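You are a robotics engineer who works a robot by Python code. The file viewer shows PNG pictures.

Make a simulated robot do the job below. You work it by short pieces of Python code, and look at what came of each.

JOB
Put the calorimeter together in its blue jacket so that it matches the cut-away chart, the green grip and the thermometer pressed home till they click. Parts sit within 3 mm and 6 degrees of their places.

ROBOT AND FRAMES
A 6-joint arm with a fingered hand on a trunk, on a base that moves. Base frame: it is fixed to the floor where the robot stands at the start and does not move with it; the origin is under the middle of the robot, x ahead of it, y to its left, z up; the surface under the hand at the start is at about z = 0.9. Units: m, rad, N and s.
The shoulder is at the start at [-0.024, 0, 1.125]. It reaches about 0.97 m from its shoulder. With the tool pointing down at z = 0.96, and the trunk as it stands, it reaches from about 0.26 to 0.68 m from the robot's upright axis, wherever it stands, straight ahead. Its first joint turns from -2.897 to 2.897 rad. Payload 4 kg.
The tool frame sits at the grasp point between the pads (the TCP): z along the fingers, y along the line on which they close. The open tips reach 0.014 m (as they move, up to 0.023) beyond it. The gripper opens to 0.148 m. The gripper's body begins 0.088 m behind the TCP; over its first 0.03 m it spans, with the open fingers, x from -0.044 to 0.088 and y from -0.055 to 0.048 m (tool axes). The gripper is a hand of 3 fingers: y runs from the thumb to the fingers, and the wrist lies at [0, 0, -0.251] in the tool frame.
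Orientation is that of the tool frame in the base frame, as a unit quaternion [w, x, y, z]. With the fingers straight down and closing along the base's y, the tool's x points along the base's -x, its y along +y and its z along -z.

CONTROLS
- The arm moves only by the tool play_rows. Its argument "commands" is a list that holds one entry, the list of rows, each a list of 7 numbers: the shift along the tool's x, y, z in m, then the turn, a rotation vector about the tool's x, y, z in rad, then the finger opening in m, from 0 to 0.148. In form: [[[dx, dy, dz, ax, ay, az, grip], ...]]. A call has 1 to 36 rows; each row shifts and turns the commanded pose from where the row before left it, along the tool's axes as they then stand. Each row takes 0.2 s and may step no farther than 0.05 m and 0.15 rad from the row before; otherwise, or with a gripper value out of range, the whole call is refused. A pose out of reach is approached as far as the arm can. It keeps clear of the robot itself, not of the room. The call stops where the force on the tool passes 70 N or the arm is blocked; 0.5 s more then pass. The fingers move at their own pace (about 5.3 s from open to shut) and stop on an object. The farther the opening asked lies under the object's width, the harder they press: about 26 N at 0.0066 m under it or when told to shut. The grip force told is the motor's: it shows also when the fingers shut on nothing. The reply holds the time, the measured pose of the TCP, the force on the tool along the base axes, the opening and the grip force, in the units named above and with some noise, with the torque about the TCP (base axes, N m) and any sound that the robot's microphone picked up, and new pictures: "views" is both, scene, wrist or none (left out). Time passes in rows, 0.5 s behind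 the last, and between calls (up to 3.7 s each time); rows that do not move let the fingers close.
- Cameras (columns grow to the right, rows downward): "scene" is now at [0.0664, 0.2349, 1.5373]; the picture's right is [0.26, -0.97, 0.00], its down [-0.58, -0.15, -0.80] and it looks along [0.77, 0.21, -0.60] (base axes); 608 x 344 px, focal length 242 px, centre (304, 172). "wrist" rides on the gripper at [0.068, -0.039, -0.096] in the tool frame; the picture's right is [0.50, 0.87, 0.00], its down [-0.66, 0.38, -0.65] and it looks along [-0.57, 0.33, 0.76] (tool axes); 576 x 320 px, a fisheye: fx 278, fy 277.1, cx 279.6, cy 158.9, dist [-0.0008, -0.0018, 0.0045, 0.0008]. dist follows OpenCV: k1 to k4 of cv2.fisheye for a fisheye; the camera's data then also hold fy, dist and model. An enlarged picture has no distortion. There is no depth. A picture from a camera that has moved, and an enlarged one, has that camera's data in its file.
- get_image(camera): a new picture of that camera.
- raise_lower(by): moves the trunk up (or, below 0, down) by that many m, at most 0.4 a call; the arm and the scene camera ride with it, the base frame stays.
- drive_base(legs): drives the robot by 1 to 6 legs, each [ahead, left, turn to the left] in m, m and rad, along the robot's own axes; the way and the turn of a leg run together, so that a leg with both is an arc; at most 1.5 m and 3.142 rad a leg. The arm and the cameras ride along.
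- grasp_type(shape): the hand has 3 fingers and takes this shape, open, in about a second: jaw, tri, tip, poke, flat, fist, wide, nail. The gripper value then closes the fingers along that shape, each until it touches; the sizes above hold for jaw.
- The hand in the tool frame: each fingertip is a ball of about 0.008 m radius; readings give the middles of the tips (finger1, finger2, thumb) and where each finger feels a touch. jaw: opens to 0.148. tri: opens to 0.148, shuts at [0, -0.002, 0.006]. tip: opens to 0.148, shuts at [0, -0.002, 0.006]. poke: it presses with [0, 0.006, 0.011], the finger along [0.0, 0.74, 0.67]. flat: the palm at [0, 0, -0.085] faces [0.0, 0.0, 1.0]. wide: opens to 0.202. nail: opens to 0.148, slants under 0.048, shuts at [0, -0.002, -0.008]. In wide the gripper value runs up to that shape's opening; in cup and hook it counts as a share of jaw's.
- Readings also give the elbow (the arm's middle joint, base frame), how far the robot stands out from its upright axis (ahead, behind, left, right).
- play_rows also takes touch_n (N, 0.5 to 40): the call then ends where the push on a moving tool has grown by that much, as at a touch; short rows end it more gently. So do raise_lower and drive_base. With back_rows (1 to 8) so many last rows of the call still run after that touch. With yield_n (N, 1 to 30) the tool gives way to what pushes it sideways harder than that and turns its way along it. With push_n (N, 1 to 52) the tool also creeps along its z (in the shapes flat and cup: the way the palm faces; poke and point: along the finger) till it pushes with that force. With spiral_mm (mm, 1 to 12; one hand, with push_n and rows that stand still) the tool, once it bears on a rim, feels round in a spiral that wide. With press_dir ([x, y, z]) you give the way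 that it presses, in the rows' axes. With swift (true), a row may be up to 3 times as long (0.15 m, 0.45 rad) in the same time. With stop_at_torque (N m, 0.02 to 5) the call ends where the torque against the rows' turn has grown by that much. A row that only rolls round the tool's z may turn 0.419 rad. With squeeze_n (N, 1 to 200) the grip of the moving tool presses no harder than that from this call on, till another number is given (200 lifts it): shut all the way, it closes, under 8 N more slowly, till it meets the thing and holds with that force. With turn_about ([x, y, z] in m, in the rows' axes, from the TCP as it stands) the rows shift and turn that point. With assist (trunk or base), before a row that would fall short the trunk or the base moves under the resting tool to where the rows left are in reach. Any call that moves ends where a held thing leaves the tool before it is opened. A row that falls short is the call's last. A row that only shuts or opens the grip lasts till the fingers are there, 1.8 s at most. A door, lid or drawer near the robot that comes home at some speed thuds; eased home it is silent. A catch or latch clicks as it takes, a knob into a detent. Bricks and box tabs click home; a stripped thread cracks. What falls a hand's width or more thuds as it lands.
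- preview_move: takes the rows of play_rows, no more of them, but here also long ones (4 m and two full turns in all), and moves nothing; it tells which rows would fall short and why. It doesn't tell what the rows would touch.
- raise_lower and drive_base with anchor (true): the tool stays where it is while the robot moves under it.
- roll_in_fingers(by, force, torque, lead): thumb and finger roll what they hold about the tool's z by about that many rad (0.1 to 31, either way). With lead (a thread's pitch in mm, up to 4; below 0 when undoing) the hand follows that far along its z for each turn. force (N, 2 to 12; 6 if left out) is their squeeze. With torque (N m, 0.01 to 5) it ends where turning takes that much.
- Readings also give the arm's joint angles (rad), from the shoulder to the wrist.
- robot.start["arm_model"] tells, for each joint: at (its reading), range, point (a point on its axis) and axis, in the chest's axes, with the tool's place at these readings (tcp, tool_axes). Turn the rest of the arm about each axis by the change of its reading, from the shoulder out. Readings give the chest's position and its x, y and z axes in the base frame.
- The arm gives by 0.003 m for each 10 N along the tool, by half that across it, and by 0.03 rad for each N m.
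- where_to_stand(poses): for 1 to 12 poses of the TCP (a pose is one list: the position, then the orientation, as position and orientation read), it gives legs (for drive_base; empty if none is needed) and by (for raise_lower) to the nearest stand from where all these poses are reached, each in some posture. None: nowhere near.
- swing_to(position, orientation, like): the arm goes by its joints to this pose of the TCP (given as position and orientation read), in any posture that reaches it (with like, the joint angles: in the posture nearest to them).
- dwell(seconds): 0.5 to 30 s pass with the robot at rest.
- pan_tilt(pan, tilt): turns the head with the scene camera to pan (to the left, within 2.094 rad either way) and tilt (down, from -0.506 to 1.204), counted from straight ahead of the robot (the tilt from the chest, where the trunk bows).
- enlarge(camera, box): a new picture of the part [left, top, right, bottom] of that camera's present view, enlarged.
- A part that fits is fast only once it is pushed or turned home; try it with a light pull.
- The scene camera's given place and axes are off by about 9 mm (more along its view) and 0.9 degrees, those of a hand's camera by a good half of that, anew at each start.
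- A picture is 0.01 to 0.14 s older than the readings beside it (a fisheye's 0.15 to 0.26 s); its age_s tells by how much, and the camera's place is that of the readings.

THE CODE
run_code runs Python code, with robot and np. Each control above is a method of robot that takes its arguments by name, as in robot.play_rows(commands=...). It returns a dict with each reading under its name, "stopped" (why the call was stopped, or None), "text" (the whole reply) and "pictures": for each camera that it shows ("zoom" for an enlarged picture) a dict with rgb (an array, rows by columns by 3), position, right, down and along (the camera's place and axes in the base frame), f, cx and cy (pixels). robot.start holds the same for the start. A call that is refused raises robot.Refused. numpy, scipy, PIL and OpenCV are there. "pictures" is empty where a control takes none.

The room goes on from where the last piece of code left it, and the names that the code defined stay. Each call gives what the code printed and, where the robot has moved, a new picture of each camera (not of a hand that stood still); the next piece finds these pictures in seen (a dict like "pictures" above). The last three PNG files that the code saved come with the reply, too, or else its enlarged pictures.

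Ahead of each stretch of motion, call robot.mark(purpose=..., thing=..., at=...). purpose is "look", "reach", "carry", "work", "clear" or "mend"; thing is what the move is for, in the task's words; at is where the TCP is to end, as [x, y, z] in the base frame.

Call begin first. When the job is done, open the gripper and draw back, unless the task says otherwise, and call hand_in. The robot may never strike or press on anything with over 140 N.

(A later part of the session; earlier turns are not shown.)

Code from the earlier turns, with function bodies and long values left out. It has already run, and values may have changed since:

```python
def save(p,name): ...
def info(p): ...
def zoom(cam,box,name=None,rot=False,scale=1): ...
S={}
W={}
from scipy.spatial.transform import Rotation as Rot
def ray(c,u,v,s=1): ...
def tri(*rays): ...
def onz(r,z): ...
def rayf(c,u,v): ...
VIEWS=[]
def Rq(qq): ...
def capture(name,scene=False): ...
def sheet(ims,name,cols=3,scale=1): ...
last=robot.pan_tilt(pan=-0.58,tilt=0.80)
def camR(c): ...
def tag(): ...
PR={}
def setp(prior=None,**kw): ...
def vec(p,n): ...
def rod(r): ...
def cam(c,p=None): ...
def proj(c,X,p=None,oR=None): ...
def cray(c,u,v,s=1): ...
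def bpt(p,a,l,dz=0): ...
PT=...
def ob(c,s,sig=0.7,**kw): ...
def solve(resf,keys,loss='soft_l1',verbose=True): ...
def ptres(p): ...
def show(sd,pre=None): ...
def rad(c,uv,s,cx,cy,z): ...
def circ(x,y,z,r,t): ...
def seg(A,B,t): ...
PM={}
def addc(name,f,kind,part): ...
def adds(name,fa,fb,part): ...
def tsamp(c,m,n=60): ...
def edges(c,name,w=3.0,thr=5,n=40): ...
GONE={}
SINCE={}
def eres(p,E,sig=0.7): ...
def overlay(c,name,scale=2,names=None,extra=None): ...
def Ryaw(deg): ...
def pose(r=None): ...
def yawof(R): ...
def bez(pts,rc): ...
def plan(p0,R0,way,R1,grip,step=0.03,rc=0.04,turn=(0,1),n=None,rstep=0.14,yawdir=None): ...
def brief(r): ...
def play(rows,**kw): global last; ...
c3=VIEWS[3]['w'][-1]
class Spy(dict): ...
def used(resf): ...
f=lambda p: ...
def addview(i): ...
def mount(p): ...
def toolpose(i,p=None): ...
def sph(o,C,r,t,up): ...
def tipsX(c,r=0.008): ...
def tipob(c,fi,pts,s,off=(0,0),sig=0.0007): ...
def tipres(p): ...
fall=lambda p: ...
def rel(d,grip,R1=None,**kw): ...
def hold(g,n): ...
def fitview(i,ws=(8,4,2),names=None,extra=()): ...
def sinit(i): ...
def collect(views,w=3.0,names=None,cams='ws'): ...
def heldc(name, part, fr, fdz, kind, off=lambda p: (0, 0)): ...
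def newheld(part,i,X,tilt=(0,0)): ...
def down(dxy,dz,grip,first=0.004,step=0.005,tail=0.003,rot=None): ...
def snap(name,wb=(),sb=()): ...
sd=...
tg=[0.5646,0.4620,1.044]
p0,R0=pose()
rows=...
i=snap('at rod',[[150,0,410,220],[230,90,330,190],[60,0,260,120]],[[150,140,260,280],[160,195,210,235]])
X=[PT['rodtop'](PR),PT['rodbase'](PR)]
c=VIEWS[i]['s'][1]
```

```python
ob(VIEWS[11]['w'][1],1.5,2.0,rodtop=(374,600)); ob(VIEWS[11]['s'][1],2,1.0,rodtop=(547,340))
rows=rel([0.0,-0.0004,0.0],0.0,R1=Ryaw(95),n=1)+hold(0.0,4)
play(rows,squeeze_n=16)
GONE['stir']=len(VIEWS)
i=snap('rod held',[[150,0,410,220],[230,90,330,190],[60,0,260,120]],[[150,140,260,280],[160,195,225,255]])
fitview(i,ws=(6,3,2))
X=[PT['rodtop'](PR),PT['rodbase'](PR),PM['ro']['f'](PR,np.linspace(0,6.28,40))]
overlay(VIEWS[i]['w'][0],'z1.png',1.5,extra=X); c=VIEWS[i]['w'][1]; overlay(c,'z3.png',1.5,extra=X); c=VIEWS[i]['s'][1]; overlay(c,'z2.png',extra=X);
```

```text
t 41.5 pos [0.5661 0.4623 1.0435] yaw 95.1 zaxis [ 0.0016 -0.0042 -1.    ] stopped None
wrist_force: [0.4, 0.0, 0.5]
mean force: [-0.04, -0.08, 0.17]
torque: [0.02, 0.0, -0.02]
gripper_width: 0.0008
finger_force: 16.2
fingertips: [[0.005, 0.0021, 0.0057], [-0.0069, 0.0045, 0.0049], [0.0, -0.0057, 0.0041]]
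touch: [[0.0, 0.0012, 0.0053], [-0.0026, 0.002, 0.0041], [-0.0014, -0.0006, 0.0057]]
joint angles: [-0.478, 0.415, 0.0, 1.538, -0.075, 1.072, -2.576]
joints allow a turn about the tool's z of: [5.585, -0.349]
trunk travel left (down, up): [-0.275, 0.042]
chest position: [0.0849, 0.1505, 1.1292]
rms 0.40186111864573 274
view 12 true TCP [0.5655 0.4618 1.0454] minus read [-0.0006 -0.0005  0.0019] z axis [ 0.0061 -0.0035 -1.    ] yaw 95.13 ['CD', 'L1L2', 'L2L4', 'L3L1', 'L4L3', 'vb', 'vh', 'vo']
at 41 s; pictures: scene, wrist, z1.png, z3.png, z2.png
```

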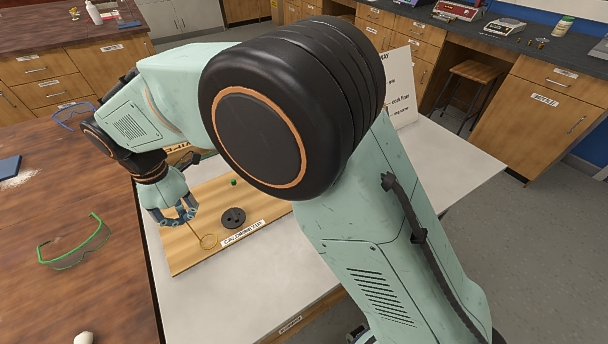

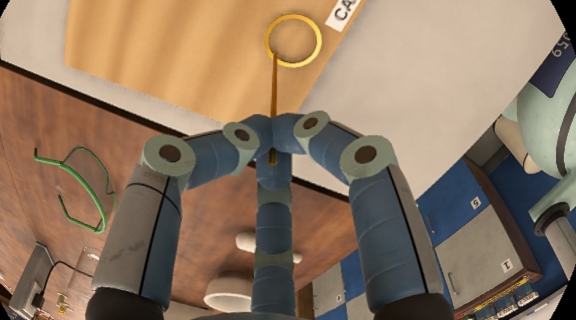

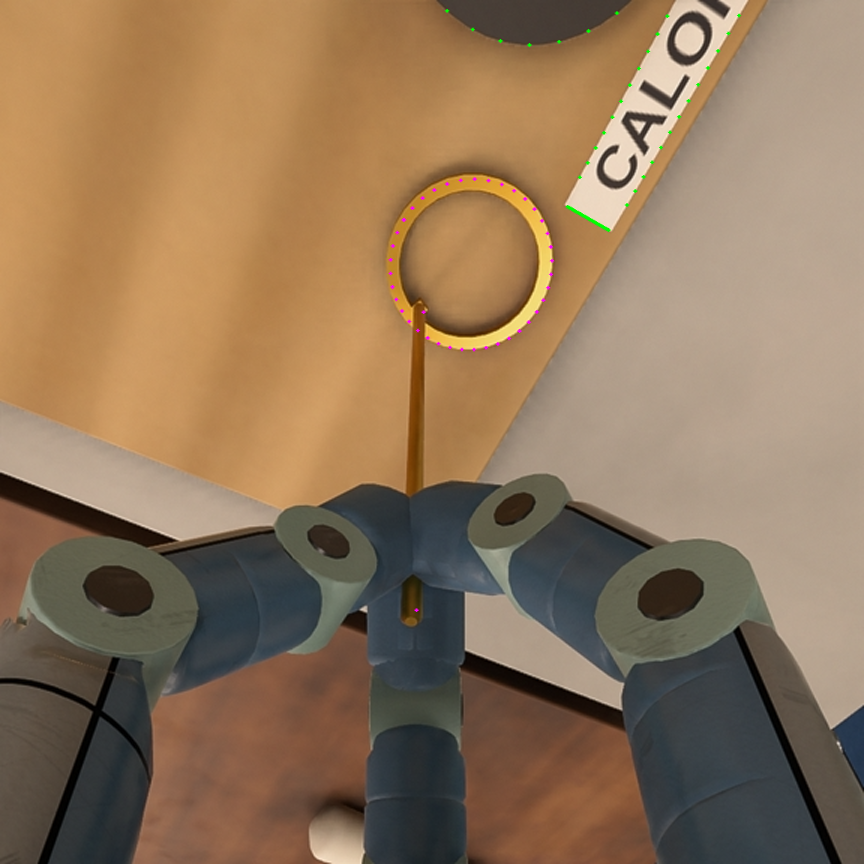

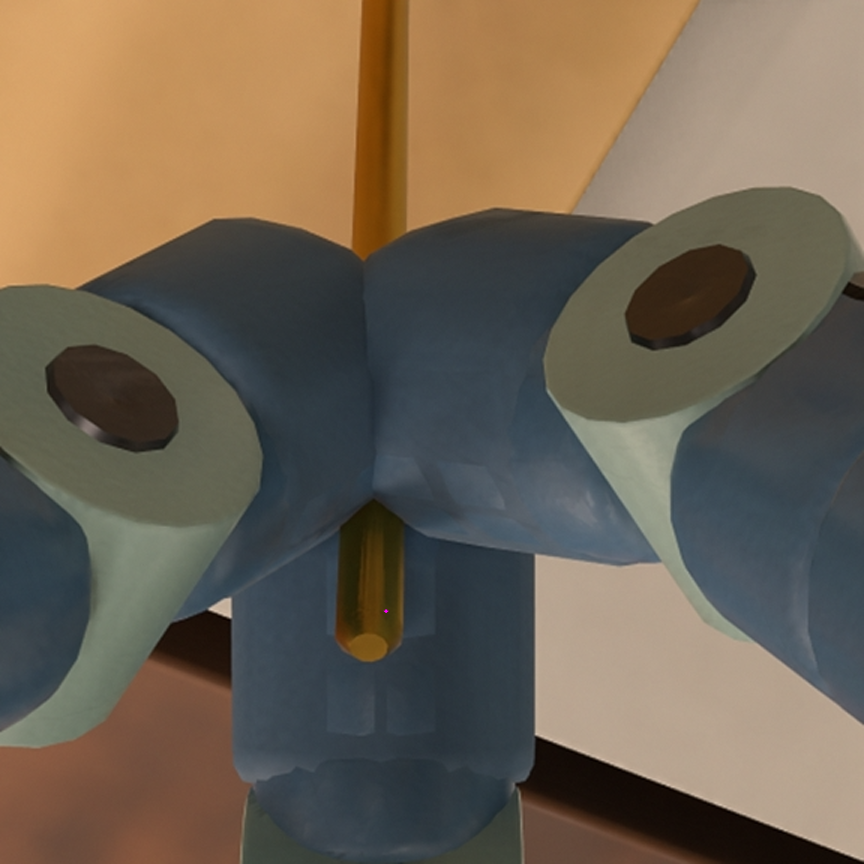

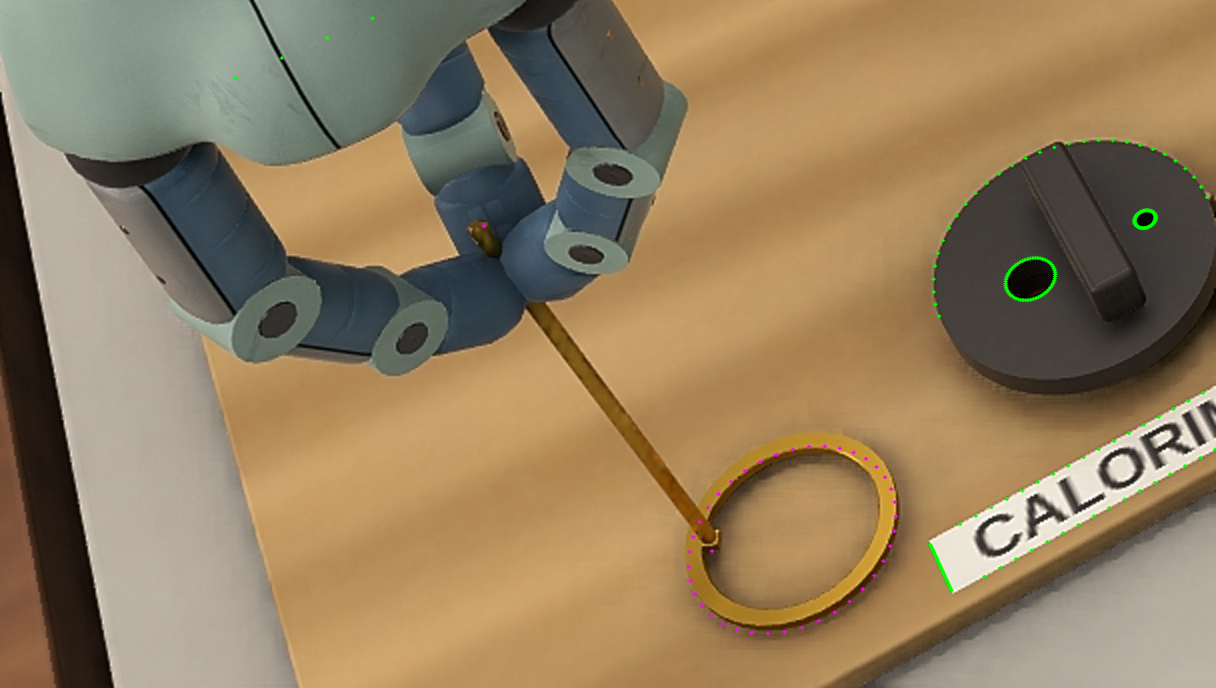

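```python
tg=[0.5528,0.0085,1.171]
robot.mark(purpose='carry',thing='ring stirrer',at=[tg[0],tg[1],1.069])
p0,R0=pose()
R1=Rot.from_euler('z',-156.5,degrees=True).as_matrix()@R0
rows,Ps,Rs=plan(p0,R0,[[p0[0],p0[1],1.17],[tg[0],tg[1],1.205],tg],R1,0.0,rc=[0.085,0.03],step=0.03,turn=(0.08,0.95),rstep=0.145)
print(len(rows),robot.preview_move(commands=[rows])['text'])
play(rows+hold(0.0,3))
i=snap('stirrer over can',[[150,0,410,220],[225,0,335,90],[100,100,460,320],[245,125,305,185]],[[305,100,390,212],[150,140,330,280],[325,145,372,190],[330,105,380,150]])
setp(None,c2x=PR['l2x'],c2y=PR['l2y'],c2z=1.0252); SINCE['c2']=11
addc('c2o',lambda p:(p['c2x'],p['c2y'],p['c2z'],p['canro']),'far','c2')
fitview(i,ws=(6,3,2),names=[n for n in PM if n not in('c2o','l2i')]); GONE['l2i']=11
overlay(VIEWS[i]['w'][1],'z1.png',1.5); overlay(VIEWS[i]['s'][2],'z3.png'); overlay(VIEWS[i]['s'][0],'z2.png',2.4);
```

```text
26 every row is in reach
fingertips at the last pose, as now bent (base frame): [[0.549, 0.013, 1.167], [0.557, 0.003, 1.167], [0.545, 0.005, 1.167]]
t 47.8 pos [0.5493 0.0067 1.172 ] yaw -61.6 zaxis [-0.0041  0.0048 -1.    ] stopped None
wrist_force: [-0.5, -0.9, -0.1]
mean force: [0.01, 0.09, -0.16]
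torque: [0.0, 0.01, 0.01]
gripper_width: 0.0002
finger_force: 16.1
fingertips: [[0.005, 0.0028, 0.0048], [-0.0077, 0.0045, 0.0048], [0.0, -0.0057, 0.0041]]
touch: [[-0.0002, 0.0017, 0.0049], [-0.0028, 0.0021, 0.0054], [-0.002, -0.001, 0.0045]]
joint angles: [0.52, 0.101, 0.0, 1.634, 0.072, 1.297, -0.888]
joints allow a turn about the tool's z of: [3.84, -2.094]
trunk travel left (down, up): [-0.275, 0.042]
chest position: [0.0849, 0.1505, 1.1292]
rms 0.3711164325560473 467
view 13 true TCP [0.5496 0.0082 1.1729] minus read [0.0003 0.0015 0.0009] z axis [-0.0104  0.0044 -0.9999] yaw -61.38 ['CD', 'L1L2', 'L2L4', 'L4L3', 'jb', 'jo2', 'l2o', 'vb', 'vh', 'vo']
at 48 s; pictures: scene, wrist, z1.png, z3.png, z2.png
```

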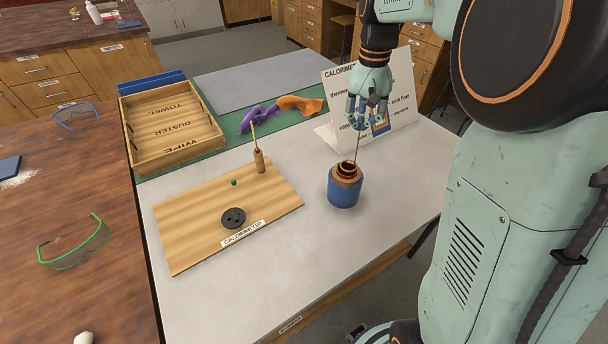

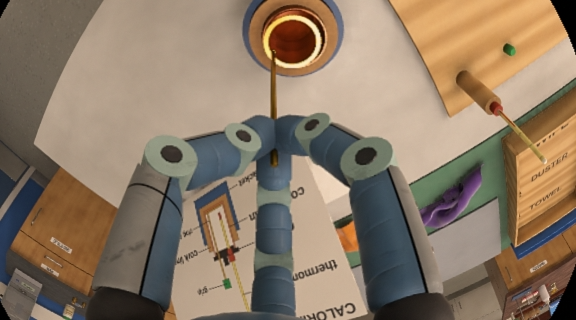

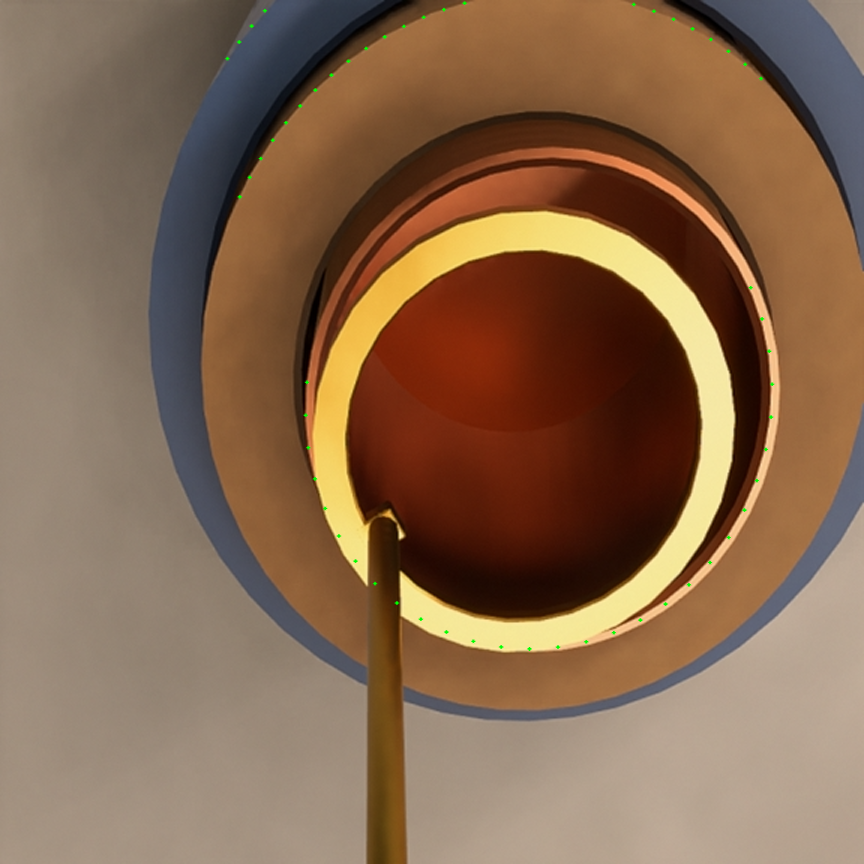

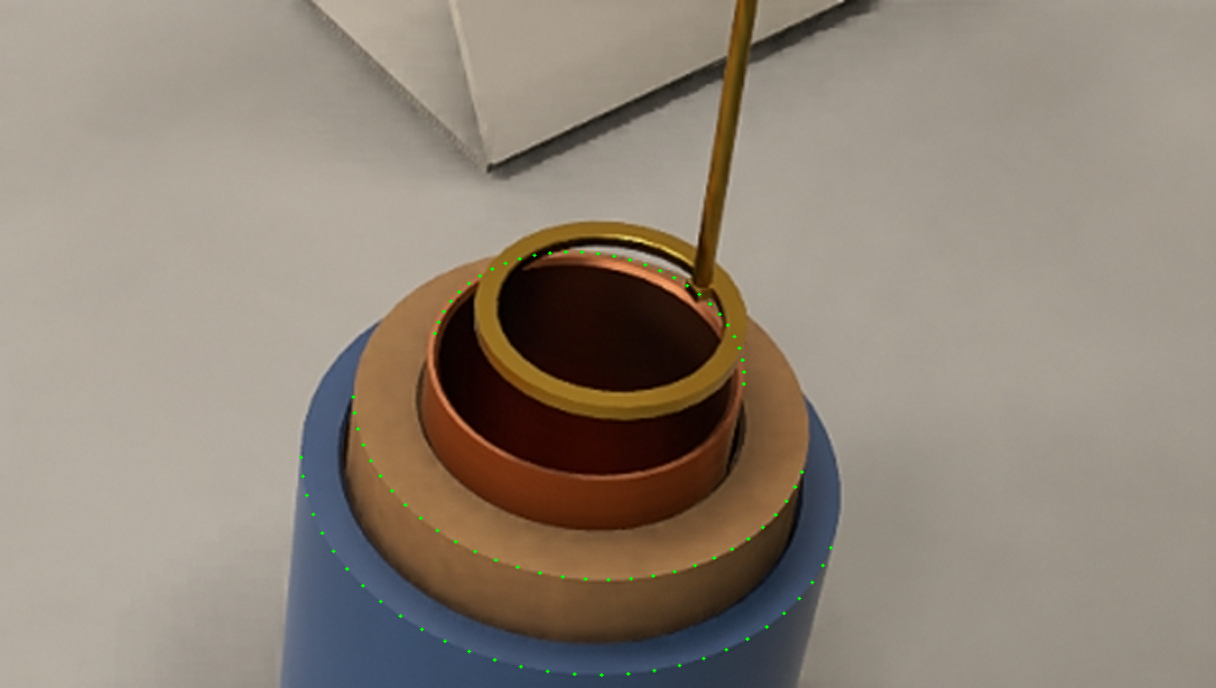

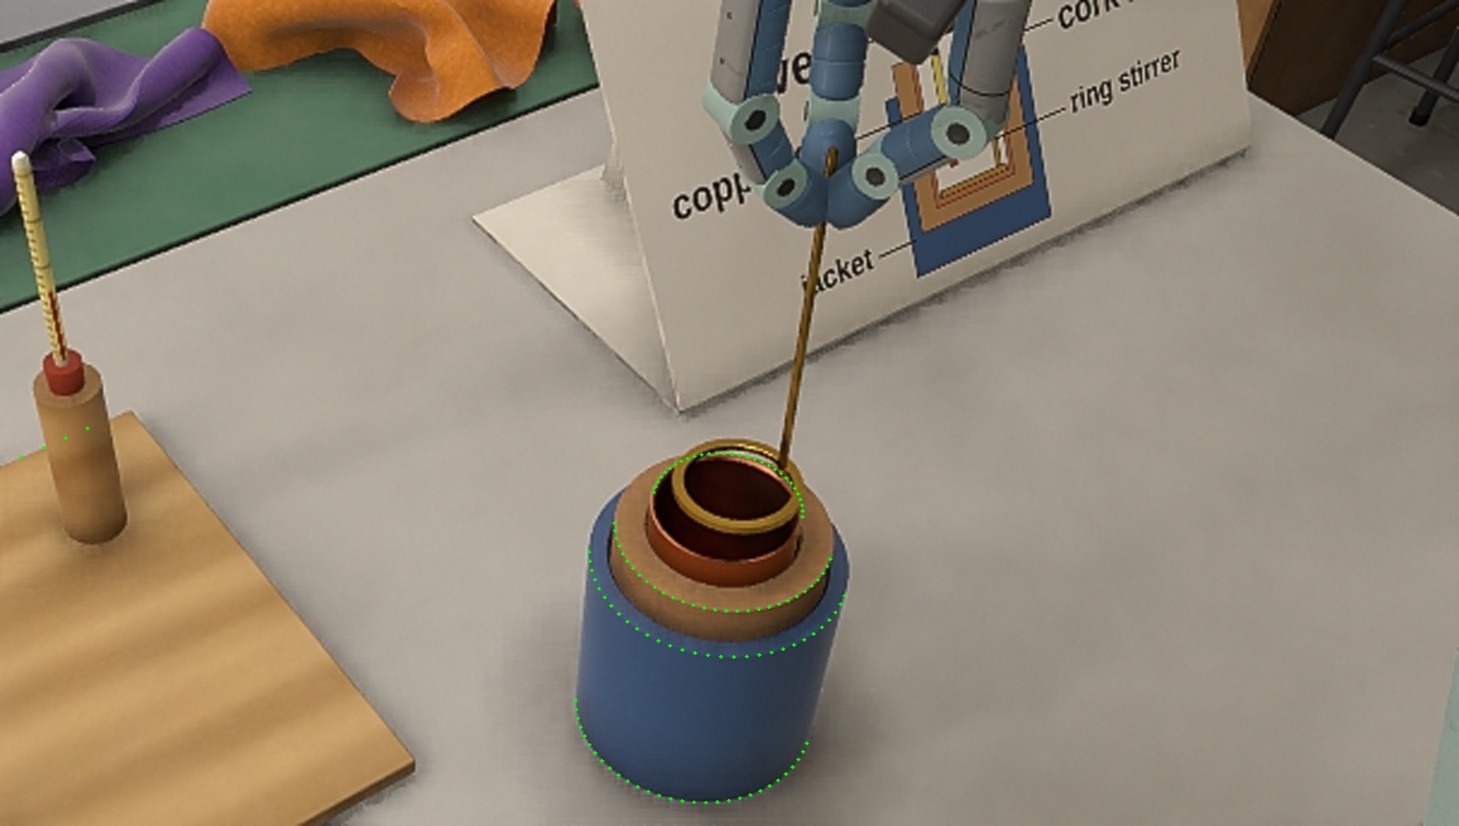

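```python
v=VIEWS[13]
v['w']+=[zoom('wrist',[440,30,560,175]),zoom('wrist',[485,25,535,70])]; tag()
ringc=tri(cray(v['w'][1],524,431,1.5),cray(v['s'][2],611,313,2)); print(ringc)
rb=tri(cray(v['w'][1],384,529,1.5),cray(v['s'][2],703,283,2)); print('rodbase',rb)
addc('l2o',lambda p:(p['l2x'],p['l2y'],p['l2z'],p['linro']),'near','l2')
addc('l2f',lambda p:(p['l2x'],p['l2y'],p['l2z'],p['linro']),'far','l2'); SINCE['l2f']=13; GONE['l2f']=14
setp(0.0005,c2r=0.029,ringro=0.0243,ringri=0.020)
addc('c2o',lambda p:(p['c2x'],p['c2y'],p['c2z'],p['c2r']),'near','c2')
ks=newheld('h13',13,ringc[0])
heldc('h13o','h13',lambda p:p['ringro'],lambda p:0,'far'); heldc('h13i','h13',lambda p:p['ringri'],lambda p:0,'near')
sd=fitview(13,ws=(4,2,1.5),extra=ks+['c2x','c2y','c2z','c2r','ringro','ringri']); show(sd,('h13','c2','ring'))
overlay(v['w'][1],'z1.png',1.5); overlay(v['s'][2],'z3.png')
sheet([overlay(v['w'][3],None,1),overlay(v['w'][4],None,1,extra=[PT['th'](PR),PT['col'](PR)])],'z2.png',cols=2)
```

```text
(array([0.5455, 0.027 , 1.0413]), [0.0001, 0.0001])
rodbase (array([0.5466, 0.0068, 1.0394]), [0.0002, 0.0002])
rms 0.3730722472066595 1269
view 13 true TCP [0.5495 0.0083 1.1727] minus read [0.0002 0.0016 0.0007] z axis [-0.0102  0.0035 -0.9999] yaw -61.47 ['CD', 'L1L2', 'L2L4', 'L3L1', 'L4L3', 'c2o', 'gt', 'h13i', 'h13o', 'jb', 'jo2', 'l2f', 'l2o', 'vb', 'vh', 'vo']
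ringri 0.0207±0.0001; c2x 0.5492±0.0001; c2y 0.0280±0.0001; c2z 1.0264±0.0002; c2r 0.0286±0.0001; ringro 0.0245±0.0000; h13x 0.5474±0.0001; h13y 0.0259±0.0001; h13z 1.0395±0.0001; h13a 0.0017±0.0040; h13b 0.0417±0.0043
at 48 s; pictures: z1.png, z3.png, z2.png
```

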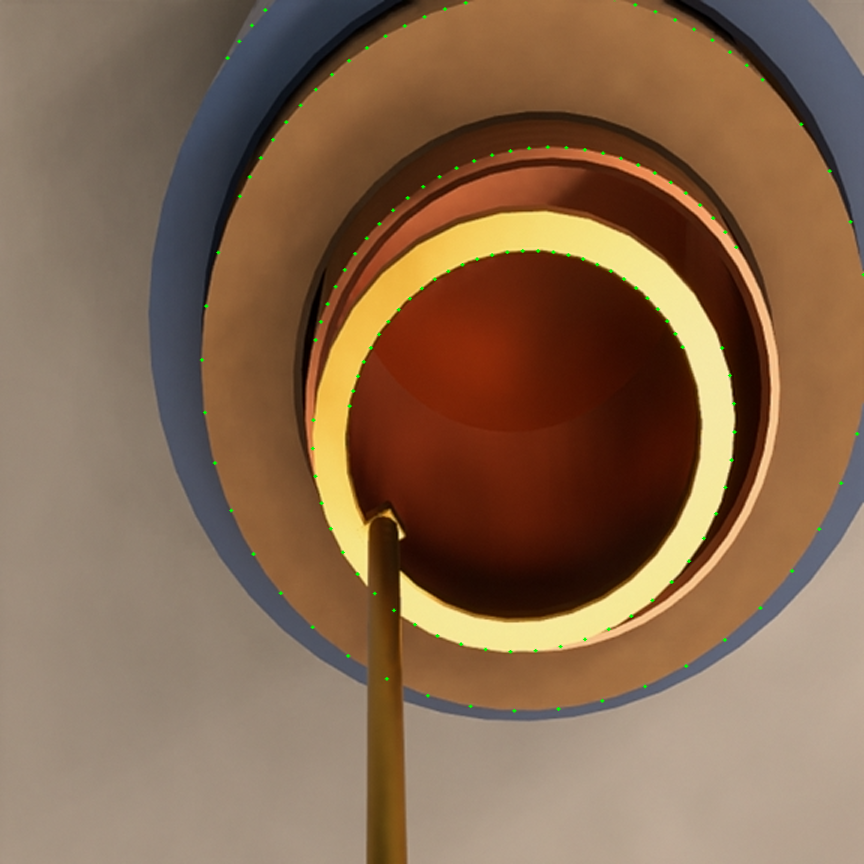

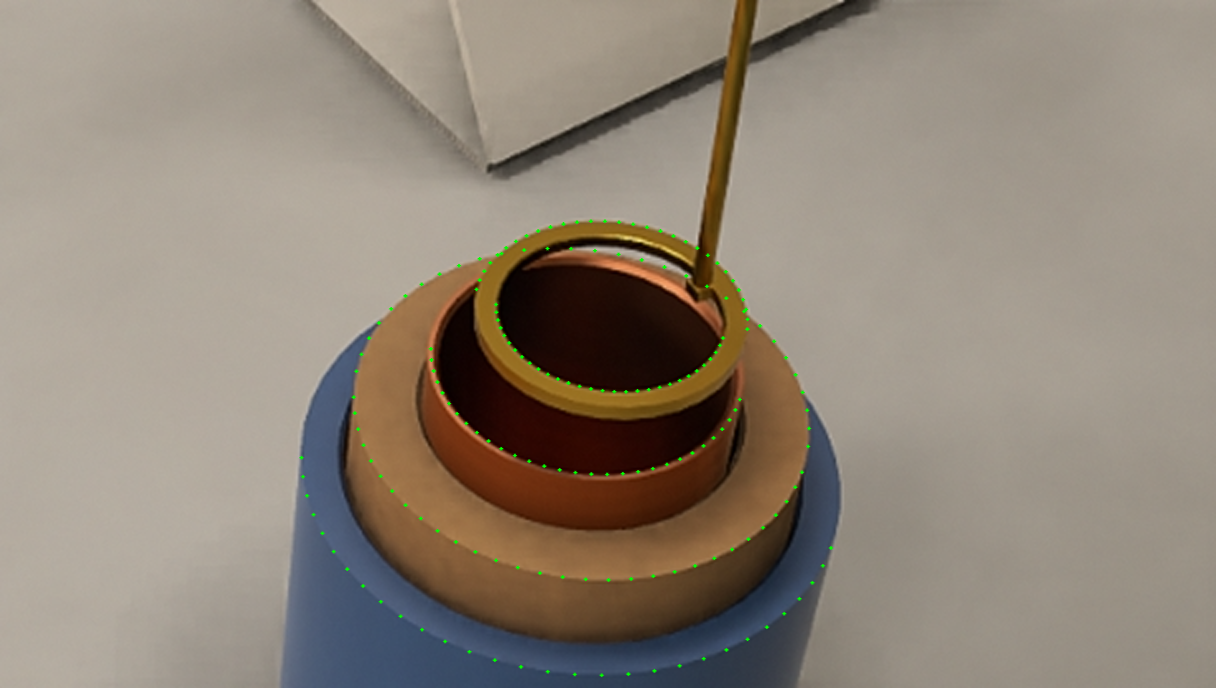

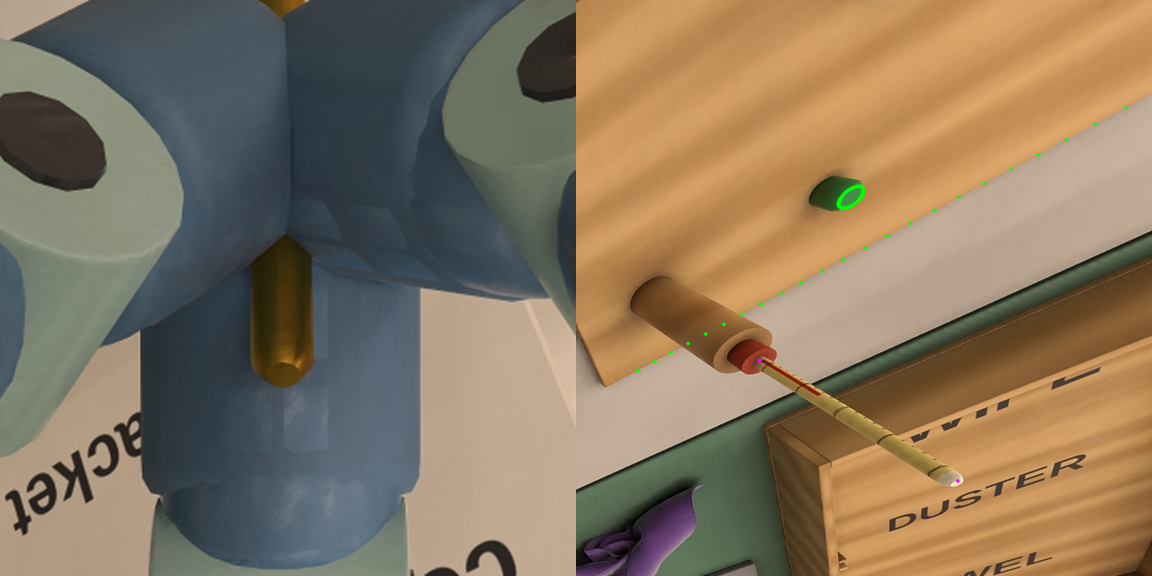

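```python
ob(v['w'][4],1,1.0,th=(955-576,480),col=(763-576,361))
rbase=onz(cray(v['w'][1],384,529,1.5),1.0395); rtop=onz(cray(v['w'][3],283,374),1.0395+0.1408)
print(rbase,rtop,tri(cray(v['w'][3],283,374),cray(v['s'][0],833,148,2.4)))
ring=np.array([PR['h13x'],PR['h13y'],PR['h13z']]); ax=(rtop-rbase)/np.linalg.norm(rtop-rbase); print('axis',ax)
az=np.degrees(np.arctan2(*(rbase-ring)[1::-1])); print(az,np.linalg.norm(rbase-ring))
Rc=Rot.from_euler('z',-81-az,degrees=True).as_matrix()@rod(np.cross(ax,[0,0,1])*0.8)
T,Rt=toolpose(13)
d=np.array([0.5494,0.0277,1.0335])-(T+Rc@(ring-T)); print(d)
p0,R0=pose()
play(rel(d,0.0,R1=Rc@R0,n=3)+hold(0.0,3))
i=snap('stirrer over can 2',[[150,0,410,220],[225,0,335,90],[245,125,305,185],[440,30,576,200]],[[305,100,390,212],[325,145,372,190],[330,105,380,150]])
GONE['l2f']=15; v=VIEWS[i]
fitview(i,ws=(6,3,2),names=[n for n in PM if n not in('c2o',)])
ks=newheld('h14',i,[0.5494,0.0277,1.0335])
heldc('h14o','h14',lambda p:p['ringro'],lambda p:0,'far'); heldc('h14i','h14',lambda p:p['ringri'],lambda p:0,'near')
overlay(v['w'][1],'z1.png',1.5); overlay(v['s'][1],'z3.png');
```

```text
[0.5467 0.007  1.0395] [0.5538 0.0063 1.1803] (array([0.554 , 0.0061, 1.18  ]), [0.0, 0.0])
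axis [ 0.0507 -0.0055  0.9987]
-92.2930983595061 0.018834443303309446
[-0.      0.0021 -0.0059]
t 49.5 pos [0.5488 0.0087 1.1656] yaw -50.6 zaxis [ 0.0293  0.0105 -0.9995] stopped None
wrist_force: [-1.1, 0.0, -0.9]
mean force: [-0.03, 0.36, -0.03]
torque: [0.01, -0.01, 0.01]
gripper_width: 0.0
finger_force: 16.3
fingertips: [[0.005, 0.0028, 0.0048], [-0.0071, 0.005, 0.0055], [0.0, -0.0057, 0.0041]]
touch: [[0.0, 0.0022, 0.0054], [-0.0026, 0.0022, 0.0052], [-0.0018, -0.001, 0.0047]]
joint angles: [0.525, 0.08, 0.0, 1.681, 0.091, 1.243, -1.094]
joints allow a turn about the tool's z of: [4.014, -1.92]
trunk travel left (down, up): [-0.275, 0.042]
chest position: [0.0849, 0.1505, 1.1292]
rms 0.4800651727142121 687
view 14 true TCP [0.5491 0.0096 1.1651] minus read [ 0.0003  0.0009 -0.0005] z axis [ 0.0239  0.0099 -0.9997] yaw -50.37 ['CD', 'L1L2', 'L2L4', 'L3L1', 'L4L3', 'gt', 'jb', 'jo2', 'l2f', 'l2o', 'vh', 'vo']
at 49 s; pictures: scene, wrist, z1.png, z3.png
```

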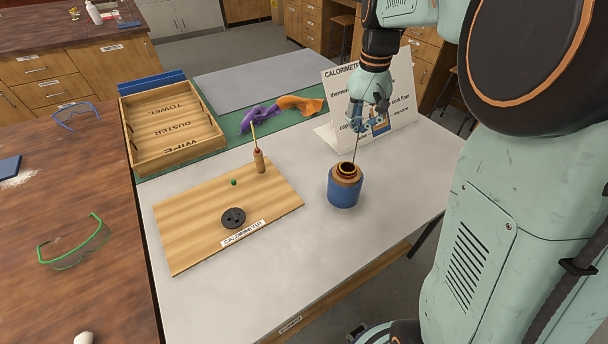

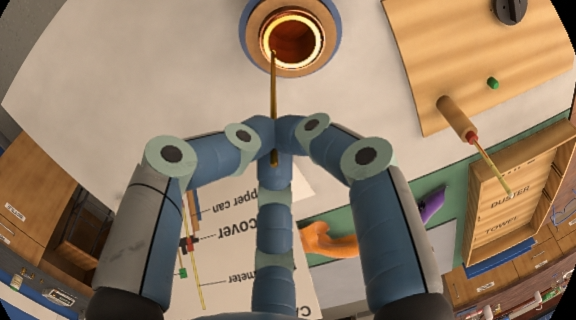

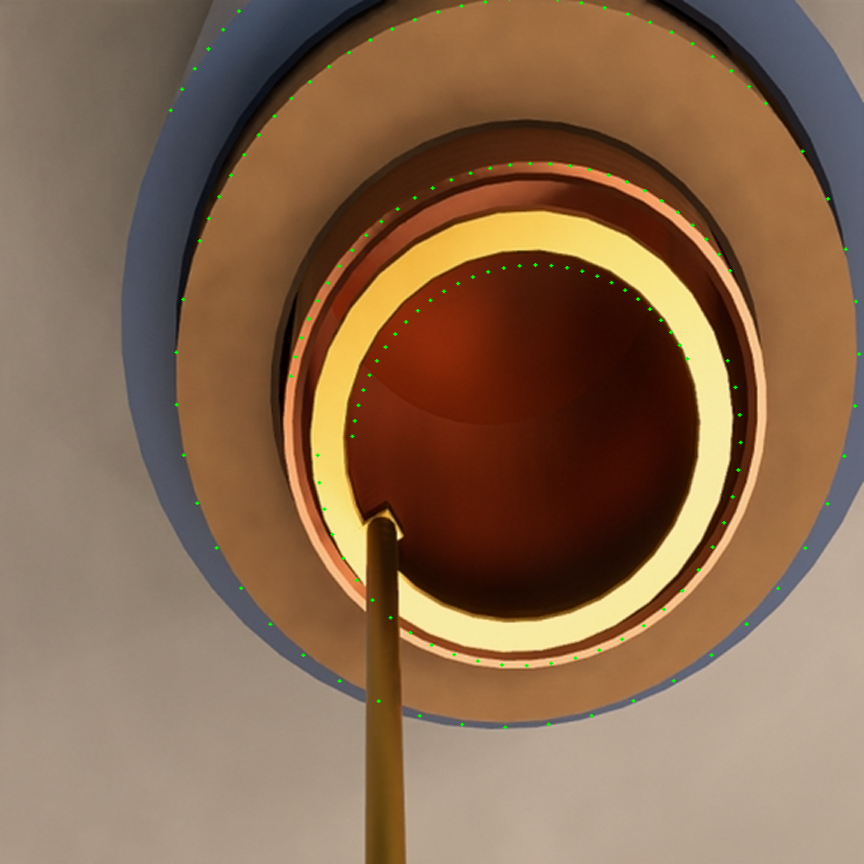

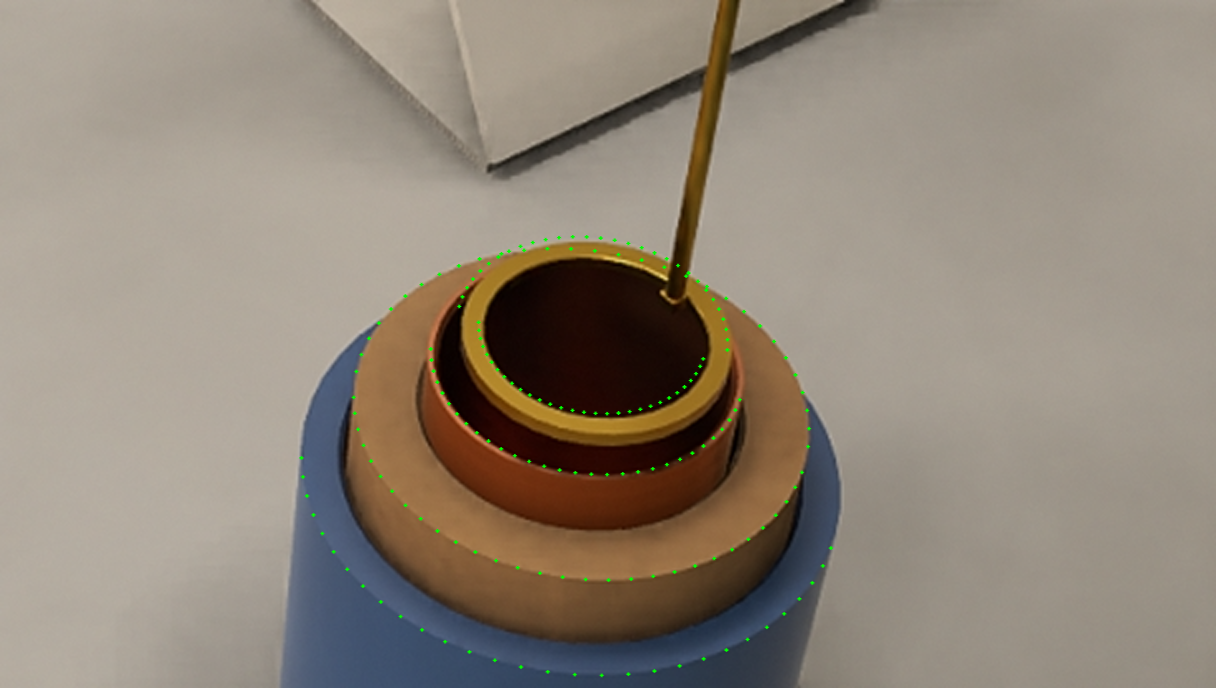

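```python
T13,R13=toolpose(13); T14,R14=toolpose(14)
rg=T14+R14@R13.T@(ring-T13); print(rg)
setp(None,h14x=rg[0],h14y=rg[1],h14z=rg[2],c2z=1.0252,c2x=0.5494,c2y=0.0276); PR['c2r']=0.029
addc('c2o',lambda p:(p['c2x'],p['c2y'],p['c2z'],p['c2r']),'all','c2'); PM['c2o']['cams']='w'
_collect=collect
def collect(views,w=3.0,names=None,cams='ws'):
    return [e for e in _collect(views,w,names,cams) if e['c']['k'] in PM[e['name']].get('cams','ws')]
sd=fitview(14,ws=(2.5,1.5),extra=ks+['c2x','c2y','c2r']); show(sd,('h14','c2'))
overlay(v['w'][1],'z1.png',1.5);
```

```text
[0.5482 0.0275 1.0319]
rms 0.33840704122680326 1129
view 14 true TCP [0.5489 0.0101 1.1665] minus read [0.0001 0.0014 0.0009] z axis [ 0.0241  0.0069 -0.9997] yaw -50.37 ['CD', 'L1L2', 'L2L4', 'L3L1', 'L4L3', 'c2o', 'gt', 'h14i', 'h14o', 'jb', 'jo2', 'l2f', 'l2o', 'vh', 'vo']
c2x 0.5495±0.0000; c2y 0.0278±0.0000; c2r 0.0289±0.0000; h14x 0.5480±0.0001; h14y 0.0275±0.0000; h14z 1.0334±0.0001; h14a 0.0035±0.0050; h14b 0.0036±0.0043
at 49 s; pictures: z1.png
```

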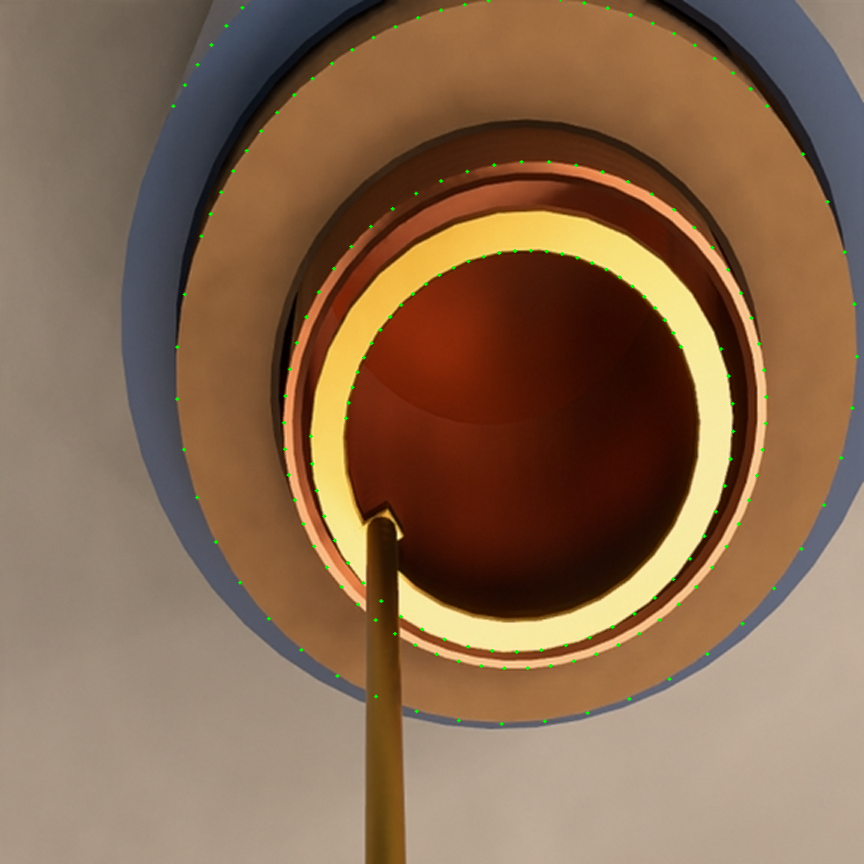

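```python
play(down([0.0011,0.0003],0.0958,0.0,first=0.002,tail=0.004),touch_n=3)
i=snap('stirrer in can',[[150,0,410,220],[200,20,370,140],[245,125,305,185],[440,60,576,240]],[[305,120,390,212],[325,140,375,190]])
v=VIEWS[i]; fitview(i,ws=(6,3,2))
overlay(v['w'][1],'z1.png',1.5,extra=[circ(PR['c2x'],PR['c2y'],0.939,r_,np.linspace(0,6.28,40)) for r_ in (0.0245,0.0207)]); overlay(v['s'][1],'z3.png');
```

```text
t 54.0 pos [0.5524 0.0105 1.0701] yaw -50.6 zaxis [ 0.0293  0.0105 -0.9995] stopped None
wrist_force: [-0.3, 0.9, 0.0]
torque: [-0.03, 0.02, -0.03]
gripper_width: 0.0
finger_force: 2.6
fingertips: [[0.0062, 0.0043, 0.0059], [-0.0068, 0.0039, 0.0069], [0.0003, -0.0065, 0.0059]]
joint angles: [0.504, 0.166, 0.0, 1.854, 0.099, 0.983, -1.1]
joints allow a turn about the tool's z of: [4.014, -1.92]
trunk travel left (down, up): [-0.275, 0.042]
chest position: [0.0849, 0.1505, 1.1292]
heard: thud
rms 0.44577152695871125 502
view 15 true TCP [0.5507 0.0124 1.0716] minus read [-0.0017  0.0019  0.0015] z axis [ 0.0255  0.0075 -0.9996] yaw -50.38 ['CD', 'c2o', 'gt', 'jb', 'jo2', 'l2o', 'vo']
at 54 s; pictures: scene, wrist, z1.png, z3.png
```

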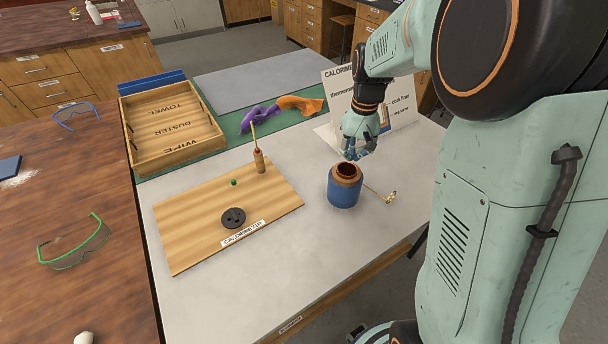

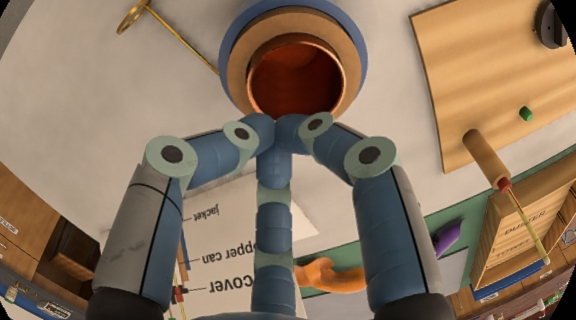

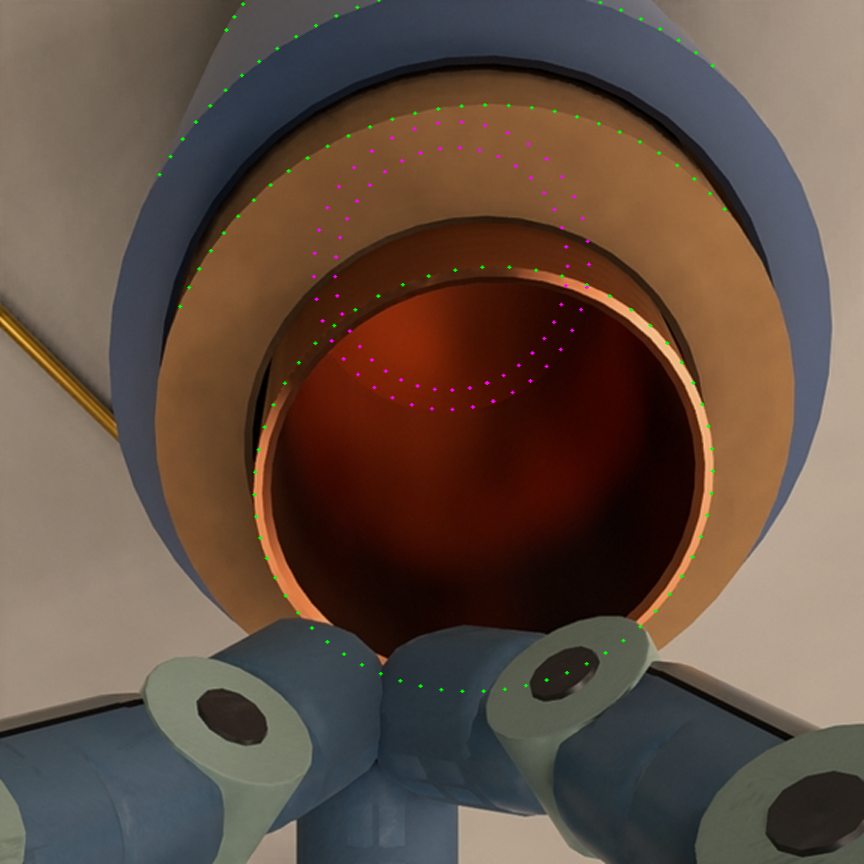

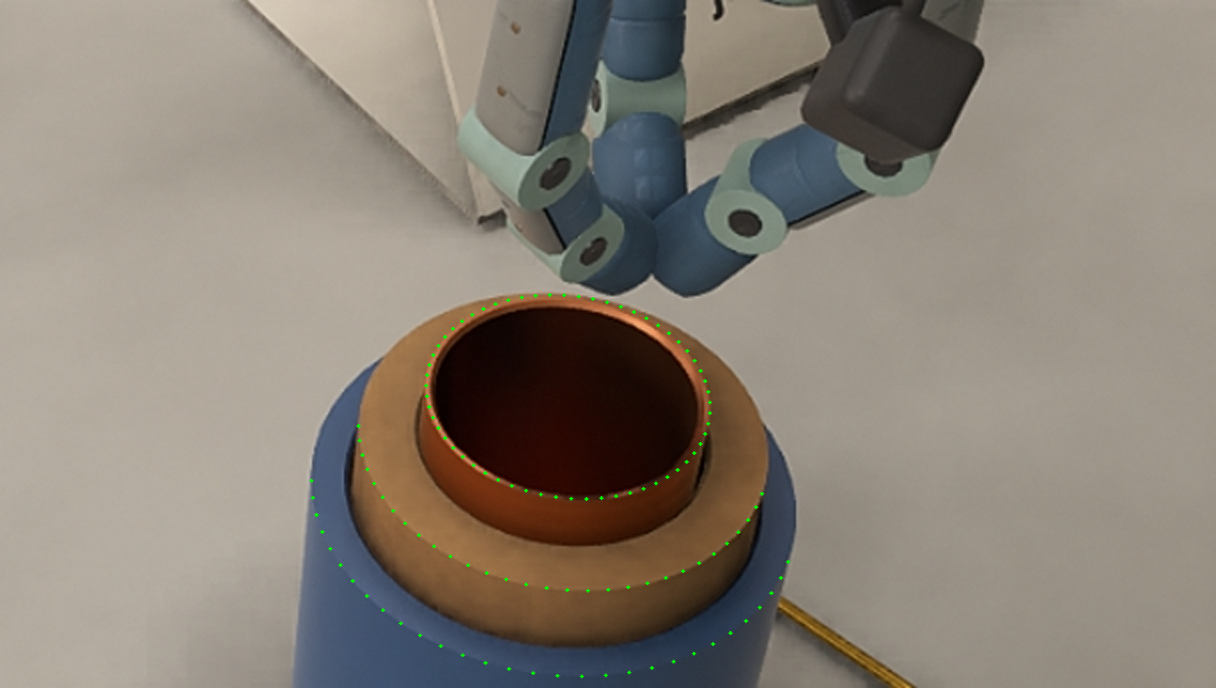

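```python
robot.mark(purpose='mend',thing='ring stirrer',at=list(map(float,last['position'])))
za=zoom('scene',[355,175,405,212])
last=robot.dwell(seconds=1.5); brief(last)
i=snap('dropped',[[150,0,410,220],[105,0,235,90],[108,0,165,45],[440,60,576,240]],[[305,120,405,215],[355,175,405,212]])
v=VIEWS[i]; fitview(i,ws=(6,3,2))
overlay(v['w'][1],'z1.png',1.5); overlay(v['w'][2],'z2.png',1.5); sheet([za,v['s'][1]],'z3.png',cols=1,scale=1.6)
```

```text
t 55.5 pos [0.5523 0.0105 1.0701] yaw -50.4 zaxis [ 0.0284  0.0087 -0.9996] stopped None
wrist_force: [-0.5, 0.0, 0.6]
mean force: [0.18, 0.05, -0.11]
torque: [-0.01, 0.01, -0.02]
gripper_width: 0.0
finger_force: 3.2
fingertips: [[0.0062, 0.0043, 0.0059], [-0.0068, 0.0039, 0.0069], [0.0003, -0.0065, 0.0059]]
joint angles: [0.504, 0.166, 0.0, 1.854, 0.099, 0.983, -1.1]
trunk travel left (down, up): [-0.275, 0.042]
chest position: [0.0849, 0.1505, 1.1292]
rms 0.5488737640582999 373
view 16 true TCP [0.5503 0.013  1.0718] minus read [-0.002   0.0025  0.0017] z axis [ 0.0268  0.0027 -0.9996] yaw -50.41 ['CD', 'c2o', 'gt', 'jb', 'jo2', 'l2o', 'vo']
at 56 s; pictures: scene, wrist, z1.png, z2.png, z3.png
```

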